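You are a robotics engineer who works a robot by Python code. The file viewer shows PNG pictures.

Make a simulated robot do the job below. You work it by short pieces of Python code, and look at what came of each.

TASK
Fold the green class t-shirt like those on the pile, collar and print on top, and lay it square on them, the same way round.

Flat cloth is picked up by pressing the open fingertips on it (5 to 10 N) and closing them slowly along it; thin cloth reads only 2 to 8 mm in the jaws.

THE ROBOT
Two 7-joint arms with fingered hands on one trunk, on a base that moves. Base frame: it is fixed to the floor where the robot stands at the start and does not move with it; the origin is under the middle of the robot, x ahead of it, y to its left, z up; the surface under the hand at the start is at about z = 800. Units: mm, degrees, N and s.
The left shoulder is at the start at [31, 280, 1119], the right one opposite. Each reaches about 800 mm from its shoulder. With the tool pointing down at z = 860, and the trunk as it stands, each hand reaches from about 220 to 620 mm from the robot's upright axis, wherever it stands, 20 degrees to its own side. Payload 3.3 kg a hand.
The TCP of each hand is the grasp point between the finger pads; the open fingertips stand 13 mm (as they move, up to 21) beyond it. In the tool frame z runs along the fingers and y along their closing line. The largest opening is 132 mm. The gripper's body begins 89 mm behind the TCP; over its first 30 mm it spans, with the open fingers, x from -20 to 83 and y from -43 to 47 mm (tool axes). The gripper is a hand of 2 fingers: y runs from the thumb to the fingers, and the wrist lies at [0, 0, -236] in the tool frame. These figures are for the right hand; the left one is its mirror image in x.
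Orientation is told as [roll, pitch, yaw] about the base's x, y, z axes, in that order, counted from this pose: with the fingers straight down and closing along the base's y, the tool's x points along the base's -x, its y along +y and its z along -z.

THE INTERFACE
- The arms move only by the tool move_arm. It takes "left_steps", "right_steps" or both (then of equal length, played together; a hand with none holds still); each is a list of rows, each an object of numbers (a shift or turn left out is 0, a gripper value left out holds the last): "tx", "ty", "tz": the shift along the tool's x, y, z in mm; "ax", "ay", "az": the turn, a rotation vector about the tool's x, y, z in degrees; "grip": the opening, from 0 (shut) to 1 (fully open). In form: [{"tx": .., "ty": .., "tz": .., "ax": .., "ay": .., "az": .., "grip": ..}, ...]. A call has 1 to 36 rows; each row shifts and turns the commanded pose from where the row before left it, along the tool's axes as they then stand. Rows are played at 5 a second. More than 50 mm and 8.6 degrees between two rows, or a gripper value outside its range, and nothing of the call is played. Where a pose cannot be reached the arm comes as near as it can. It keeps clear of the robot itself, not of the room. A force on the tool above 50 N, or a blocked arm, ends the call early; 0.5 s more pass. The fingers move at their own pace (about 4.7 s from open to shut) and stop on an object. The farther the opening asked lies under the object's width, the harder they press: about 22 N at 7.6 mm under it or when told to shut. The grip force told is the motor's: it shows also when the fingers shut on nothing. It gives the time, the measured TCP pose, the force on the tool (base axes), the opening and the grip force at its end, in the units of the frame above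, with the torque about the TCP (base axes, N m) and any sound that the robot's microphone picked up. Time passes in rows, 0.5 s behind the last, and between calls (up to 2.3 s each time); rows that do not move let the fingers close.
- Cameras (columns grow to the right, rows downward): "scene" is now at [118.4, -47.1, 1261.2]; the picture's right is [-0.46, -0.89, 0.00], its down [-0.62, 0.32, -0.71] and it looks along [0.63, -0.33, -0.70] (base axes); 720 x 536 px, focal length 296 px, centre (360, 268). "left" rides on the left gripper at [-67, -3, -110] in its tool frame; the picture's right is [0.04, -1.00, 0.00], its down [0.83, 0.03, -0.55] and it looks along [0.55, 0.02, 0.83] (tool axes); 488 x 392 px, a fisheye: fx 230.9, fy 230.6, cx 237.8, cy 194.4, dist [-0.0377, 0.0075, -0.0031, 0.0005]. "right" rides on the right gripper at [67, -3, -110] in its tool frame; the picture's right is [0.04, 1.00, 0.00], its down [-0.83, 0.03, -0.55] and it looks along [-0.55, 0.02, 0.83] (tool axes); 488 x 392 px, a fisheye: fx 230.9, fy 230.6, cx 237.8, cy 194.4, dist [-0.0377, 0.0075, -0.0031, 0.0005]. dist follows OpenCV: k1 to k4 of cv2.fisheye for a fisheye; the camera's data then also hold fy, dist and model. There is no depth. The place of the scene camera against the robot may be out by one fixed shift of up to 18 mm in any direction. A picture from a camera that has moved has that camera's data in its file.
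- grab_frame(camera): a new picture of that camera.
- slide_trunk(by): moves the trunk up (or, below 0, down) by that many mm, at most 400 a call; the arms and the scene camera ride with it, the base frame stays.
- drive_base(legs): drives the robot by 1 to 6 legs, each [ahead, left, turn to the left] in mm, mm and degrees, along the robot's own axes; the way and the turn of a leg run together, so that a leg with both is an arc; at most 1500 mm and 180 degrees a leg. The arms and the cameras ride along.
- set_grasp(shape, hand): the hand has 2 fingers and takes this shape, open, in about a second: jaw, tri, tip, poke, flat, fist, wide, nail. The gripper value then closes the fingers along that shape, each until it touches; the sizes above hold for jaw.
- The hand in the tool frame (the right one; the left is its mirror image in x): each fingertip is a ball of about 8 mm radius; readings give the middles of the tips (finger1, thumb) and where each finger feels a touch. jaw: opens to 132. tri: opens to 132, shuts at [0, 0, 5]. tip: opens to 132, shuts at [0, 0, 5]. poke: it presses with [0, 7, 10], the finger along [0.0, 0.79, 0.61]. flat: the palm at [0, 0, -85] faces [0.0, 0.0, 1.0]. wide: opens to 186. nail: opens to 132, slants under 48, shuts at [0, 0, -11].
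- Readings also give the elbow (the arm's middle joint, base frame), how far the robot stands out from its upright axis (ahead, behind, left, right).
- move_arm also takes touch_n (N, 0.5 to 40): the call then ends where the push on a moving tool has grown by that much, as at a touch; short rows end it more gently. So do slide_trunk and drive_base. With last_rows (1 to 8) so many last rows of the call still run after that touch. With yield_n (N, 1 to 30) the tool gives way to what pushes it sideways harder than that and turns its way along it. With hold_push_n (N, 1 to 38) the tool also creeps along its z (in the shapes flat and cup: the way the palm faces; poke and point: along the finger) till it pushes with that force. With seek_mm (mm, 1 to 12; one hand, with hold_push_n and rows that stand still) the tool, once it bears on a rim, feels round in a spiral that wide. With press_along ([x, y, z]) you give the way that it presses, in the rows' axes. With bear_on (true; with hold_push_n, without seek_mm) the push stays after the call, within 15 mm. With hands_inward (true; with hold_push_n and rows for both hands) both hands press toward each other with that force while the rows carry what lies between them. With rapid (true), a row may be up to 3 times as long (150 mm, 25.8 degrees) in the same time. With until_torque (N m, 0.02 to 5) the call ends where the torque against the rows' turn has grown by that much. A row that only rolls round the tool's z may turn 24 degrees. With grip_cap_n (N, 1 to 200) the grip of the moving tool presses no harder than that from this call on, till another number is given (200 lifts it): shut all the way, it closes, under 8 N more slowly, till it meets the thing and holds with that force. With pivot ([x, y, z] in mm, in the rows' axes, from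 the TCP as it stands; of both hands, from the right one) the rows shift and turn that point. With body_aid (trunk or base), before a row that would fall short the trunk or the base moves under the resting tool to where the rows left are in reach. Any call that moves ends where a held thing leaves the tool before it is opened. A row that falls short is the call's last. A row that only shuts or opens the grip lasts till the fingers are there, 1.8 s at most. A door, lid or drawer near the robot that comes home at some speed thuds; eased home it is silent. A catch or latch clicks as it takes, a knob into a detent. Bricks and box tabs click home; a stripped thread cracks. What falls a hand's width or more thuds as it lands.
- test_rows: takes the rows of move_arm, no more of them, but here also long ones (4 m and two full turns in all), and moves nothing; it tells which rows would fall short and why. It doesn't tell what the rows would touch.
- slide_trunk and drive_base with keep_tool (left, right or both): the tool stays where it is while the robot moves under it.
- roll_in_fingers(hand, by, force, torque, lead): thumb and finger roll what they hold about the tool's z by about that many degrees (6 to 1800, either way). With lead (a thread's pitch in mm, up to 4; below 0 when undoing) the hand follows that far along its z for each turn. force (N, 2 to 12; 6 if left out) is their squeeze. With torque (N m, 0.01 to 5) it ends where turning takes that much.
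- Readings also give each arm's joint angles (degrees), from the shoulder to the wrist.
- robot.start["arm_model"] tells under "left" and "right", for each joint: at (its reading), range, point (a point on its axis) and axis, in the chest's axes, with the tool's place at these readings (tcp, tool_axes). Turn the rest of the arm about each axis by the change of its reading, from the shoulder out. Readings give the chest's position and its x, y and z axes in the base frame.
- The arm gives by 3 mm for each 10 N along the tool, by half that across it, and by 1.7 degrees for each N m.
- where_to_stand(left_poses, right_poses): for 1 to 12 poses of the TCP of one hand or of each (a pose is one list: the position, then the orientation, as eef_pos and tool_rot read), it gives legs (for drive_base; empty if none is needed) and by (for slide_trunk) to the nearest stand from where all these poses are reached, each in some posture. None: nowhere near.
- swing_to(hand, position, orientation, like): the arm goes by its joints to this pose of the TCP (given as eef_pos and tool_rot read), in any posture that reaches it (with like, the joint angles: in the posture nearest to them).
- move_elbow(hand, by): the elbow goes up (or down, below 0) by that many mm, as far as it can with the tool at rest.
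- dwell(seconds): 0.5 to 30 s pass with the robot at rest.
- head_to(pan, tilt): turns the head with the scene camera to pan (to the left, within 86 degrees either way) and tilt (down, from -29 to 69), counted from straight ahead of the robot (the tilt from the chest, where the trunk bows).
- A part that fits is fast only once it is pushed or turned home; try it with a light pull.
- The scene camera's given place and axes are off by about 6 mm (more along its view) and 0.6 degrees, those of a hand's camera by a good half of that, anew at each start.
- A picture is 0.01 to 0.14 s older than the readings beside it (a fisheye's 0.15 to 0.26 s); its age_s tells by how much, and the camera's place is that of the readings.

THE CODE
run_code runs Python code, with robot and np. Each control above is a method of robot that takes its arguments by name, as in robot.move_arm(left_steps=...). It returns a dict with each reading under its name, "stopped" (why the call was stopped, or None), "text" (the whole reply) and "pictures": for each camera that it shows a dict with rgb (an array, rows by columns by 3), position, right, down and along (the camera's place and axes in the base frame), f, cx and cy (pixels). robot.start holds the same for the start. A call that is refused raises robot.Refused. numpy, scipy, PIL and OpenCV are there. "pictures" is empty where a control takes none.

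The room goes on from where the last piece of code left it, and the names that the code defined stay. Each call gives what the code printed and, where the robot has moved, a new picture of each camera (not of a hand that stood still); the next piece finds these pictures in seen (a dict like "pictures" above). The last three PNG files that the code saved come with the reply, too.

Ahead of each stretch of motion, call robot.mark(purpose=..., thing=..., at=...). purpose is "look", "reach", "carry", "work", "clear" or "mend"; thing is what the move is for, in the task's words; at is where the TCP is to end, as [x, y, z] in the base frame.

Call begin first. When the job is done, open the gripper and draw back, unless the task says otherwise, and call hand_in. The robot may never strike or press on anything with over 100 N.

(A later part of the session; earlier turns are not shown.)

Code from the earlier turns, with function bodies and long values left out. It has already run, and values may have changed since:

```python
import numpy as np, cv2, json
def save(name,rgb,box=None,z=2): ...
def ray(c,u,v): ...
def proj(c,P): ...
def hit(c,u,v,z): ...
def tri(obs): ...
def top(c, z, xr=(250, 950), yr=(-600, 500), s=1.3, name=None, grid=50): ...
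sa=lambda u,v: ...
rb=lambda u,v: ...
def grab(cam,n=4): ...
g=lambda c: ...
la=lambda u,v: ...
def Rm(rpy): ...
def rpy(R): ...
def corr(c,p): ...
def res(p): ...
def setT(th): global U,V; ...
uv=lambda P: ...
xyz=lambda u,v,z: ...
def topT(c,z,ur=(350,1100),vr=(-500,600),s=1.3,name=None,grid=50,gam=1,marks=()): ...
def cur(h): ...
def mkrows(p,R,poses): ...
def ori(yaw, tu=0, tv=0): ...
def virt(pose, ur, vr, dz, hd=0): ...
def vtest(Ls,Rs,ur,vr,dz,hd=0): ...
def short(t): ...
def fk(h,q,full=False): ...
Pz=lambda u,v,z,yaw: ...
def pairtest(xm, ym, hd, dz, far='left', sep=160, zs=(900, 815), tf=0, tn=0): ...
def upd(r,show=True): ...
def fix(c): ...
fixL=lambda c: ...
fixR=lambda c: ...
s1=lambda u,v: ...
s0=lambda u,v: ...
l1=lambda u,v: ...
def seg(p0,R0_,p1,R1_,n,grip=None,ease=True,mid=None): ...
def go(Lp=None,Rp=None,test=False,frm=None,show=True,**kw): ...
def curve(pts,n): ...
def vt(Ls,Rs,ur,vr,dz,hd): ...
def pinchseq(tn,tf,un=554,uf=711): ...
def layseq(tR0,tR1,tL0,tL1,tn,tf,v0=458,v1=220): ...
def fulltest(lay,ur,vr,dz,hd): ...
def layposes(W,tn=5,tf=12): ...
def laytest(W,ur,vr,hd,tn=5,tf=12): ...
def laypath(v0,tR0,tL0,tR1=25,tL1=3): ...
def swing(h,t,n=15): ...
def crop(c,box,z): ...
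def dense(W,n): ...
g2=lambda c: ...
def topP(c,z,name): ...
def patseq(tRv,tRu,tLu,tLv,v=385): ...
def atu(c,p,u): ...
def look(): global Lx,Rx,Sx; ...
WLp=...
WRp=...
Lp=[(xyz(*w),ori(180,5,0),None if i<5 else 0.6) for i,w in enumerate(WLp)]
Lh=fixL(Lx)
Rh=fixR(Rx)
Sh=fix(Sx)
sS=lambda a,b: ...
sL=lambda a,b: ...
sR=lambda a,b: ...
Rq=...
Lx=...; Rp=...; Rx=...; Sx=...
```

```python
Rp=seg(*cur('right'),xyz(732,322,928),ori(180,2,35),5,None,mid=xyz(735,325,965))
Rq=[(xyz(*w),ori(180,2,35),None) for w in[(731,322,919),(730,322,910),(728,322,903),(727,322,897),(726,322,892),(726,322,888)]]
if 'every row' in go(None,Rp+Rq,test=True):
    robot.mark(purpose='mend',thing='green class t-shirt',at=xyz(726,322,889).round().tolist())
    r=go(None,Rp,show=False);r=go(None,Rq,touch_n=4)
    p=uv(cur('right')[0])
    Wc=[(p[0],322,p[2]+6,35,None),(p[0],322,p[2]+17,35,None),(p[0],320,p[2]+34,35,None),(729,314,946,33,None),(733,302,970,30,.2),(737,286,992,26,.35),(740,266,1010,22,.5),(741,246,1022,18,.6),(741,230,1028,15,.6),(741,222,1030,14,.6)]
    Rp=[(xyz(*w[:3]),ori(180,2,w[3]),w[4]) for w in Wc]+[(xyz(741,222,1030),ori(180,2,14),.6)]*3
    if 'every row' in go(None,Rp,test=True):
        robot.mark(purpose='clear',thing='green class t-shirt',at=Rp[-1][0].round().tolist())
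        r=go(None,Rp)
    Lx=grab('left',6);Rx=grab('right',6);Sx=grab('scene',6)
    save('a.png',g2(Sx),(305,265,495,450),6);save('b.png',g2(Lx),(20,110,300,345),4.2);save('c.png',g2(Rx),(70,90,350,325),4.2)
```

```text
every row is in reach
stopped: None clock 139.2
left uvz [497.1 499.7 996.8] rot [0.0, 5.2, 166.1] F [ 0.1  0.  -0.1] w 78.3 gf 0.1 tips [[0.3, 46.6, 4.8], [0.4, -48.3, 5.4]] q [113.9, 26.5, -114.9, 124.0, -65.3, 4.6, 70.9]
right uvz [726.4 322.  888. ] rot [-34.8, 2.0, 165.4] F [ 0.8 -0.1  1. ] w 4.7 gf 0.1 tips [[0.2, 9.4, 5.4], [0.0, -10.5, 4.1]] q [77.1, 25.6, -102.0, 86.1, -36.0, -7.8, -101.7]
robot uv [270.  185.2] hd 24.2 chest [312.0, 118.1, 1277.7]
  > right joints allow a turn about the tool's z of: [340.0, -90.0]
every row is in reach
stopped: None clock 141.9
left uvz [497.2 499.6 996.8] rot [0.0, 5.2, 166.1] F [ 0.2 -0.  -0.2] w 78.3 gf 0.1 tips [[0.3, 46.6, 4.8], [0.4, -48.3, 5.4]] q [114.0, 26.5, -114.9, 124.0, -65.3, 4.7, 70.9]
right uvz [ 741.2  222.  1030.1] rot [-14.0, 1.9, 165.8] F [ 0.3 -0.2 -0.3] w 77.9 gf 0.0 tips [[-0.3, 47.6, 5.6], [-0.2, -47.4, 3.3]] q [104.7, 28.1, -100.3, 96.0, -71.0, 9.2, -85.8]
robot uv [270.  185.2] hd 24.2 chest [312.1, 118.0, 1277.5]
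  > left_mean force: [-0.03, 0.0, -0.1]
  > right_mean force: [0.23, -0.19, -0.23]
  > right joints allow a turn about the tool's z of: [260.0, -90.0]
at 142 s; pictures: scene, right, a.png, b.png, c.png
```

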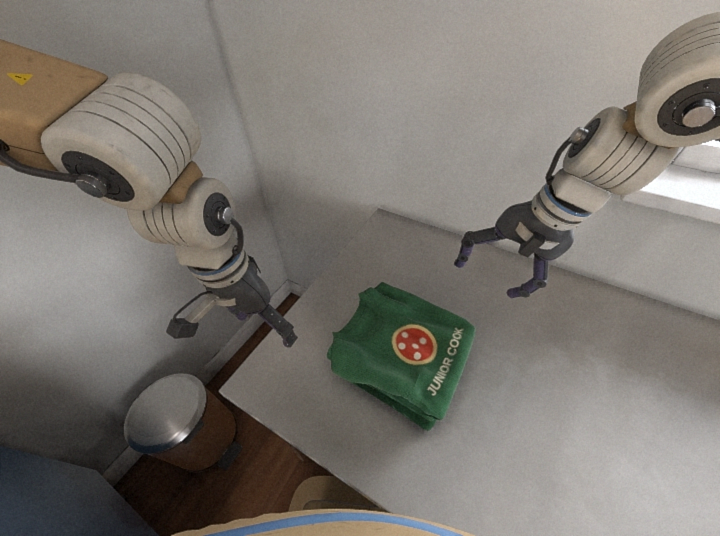

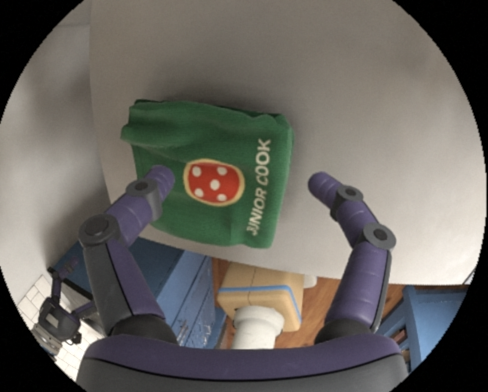

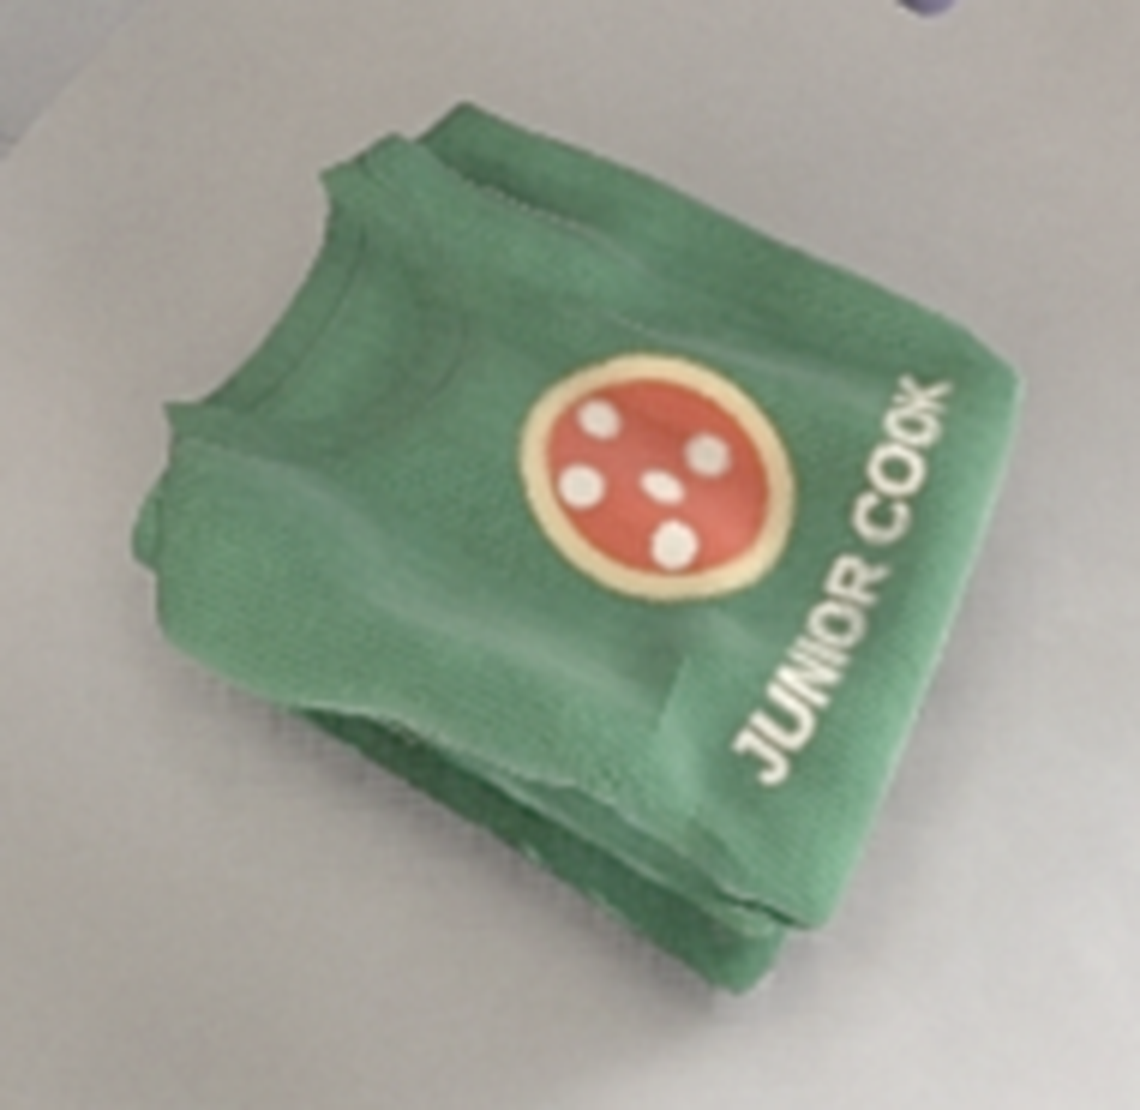

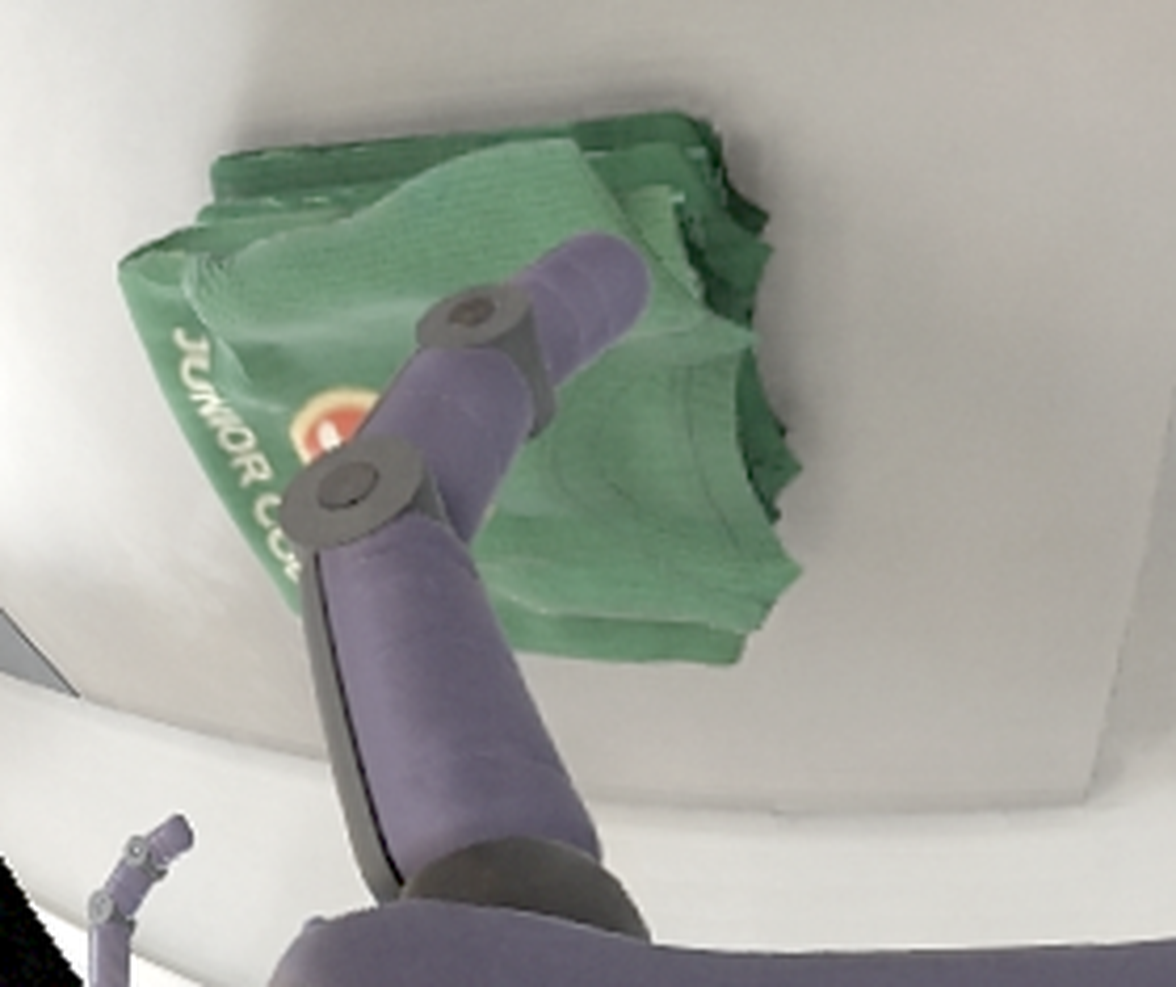

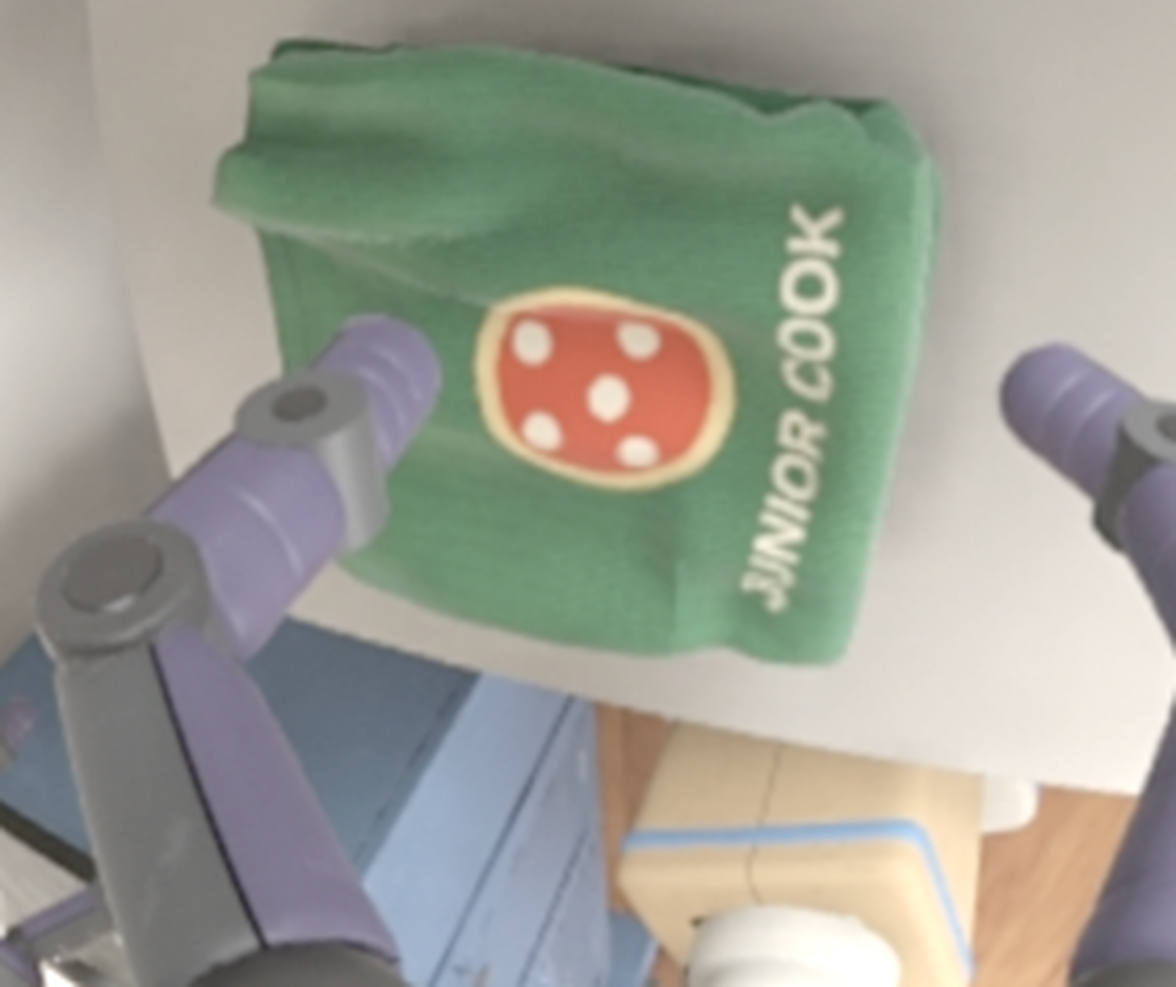

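```python
from PIL import Image
r = robot.grab_frame(camera="scene")
p = r["pictures"]["scene"]
im = Image.fromarray(p["rgb"])
im.resize((im.width*2, im.height*2), Image.LANCZOS).save("final_scene.png")
print(r["text"][:1500])
```

```text
taken
at 142 s; pictures: final_scene.png
```

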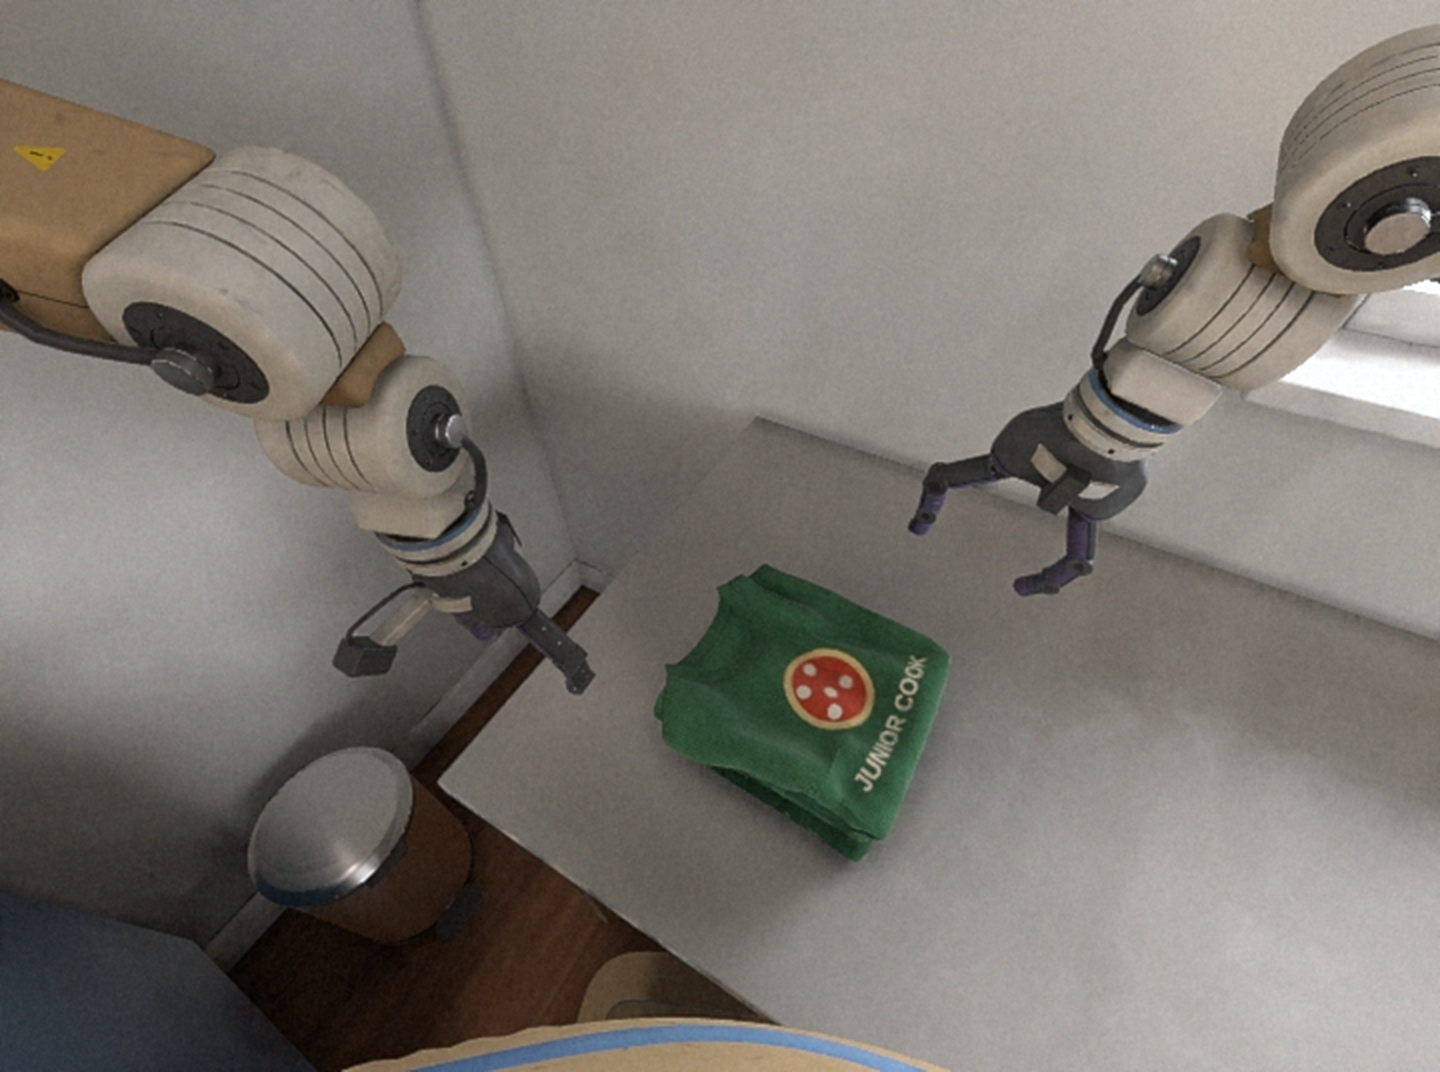

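Request:
hand_in()

```text
Handed in.
```

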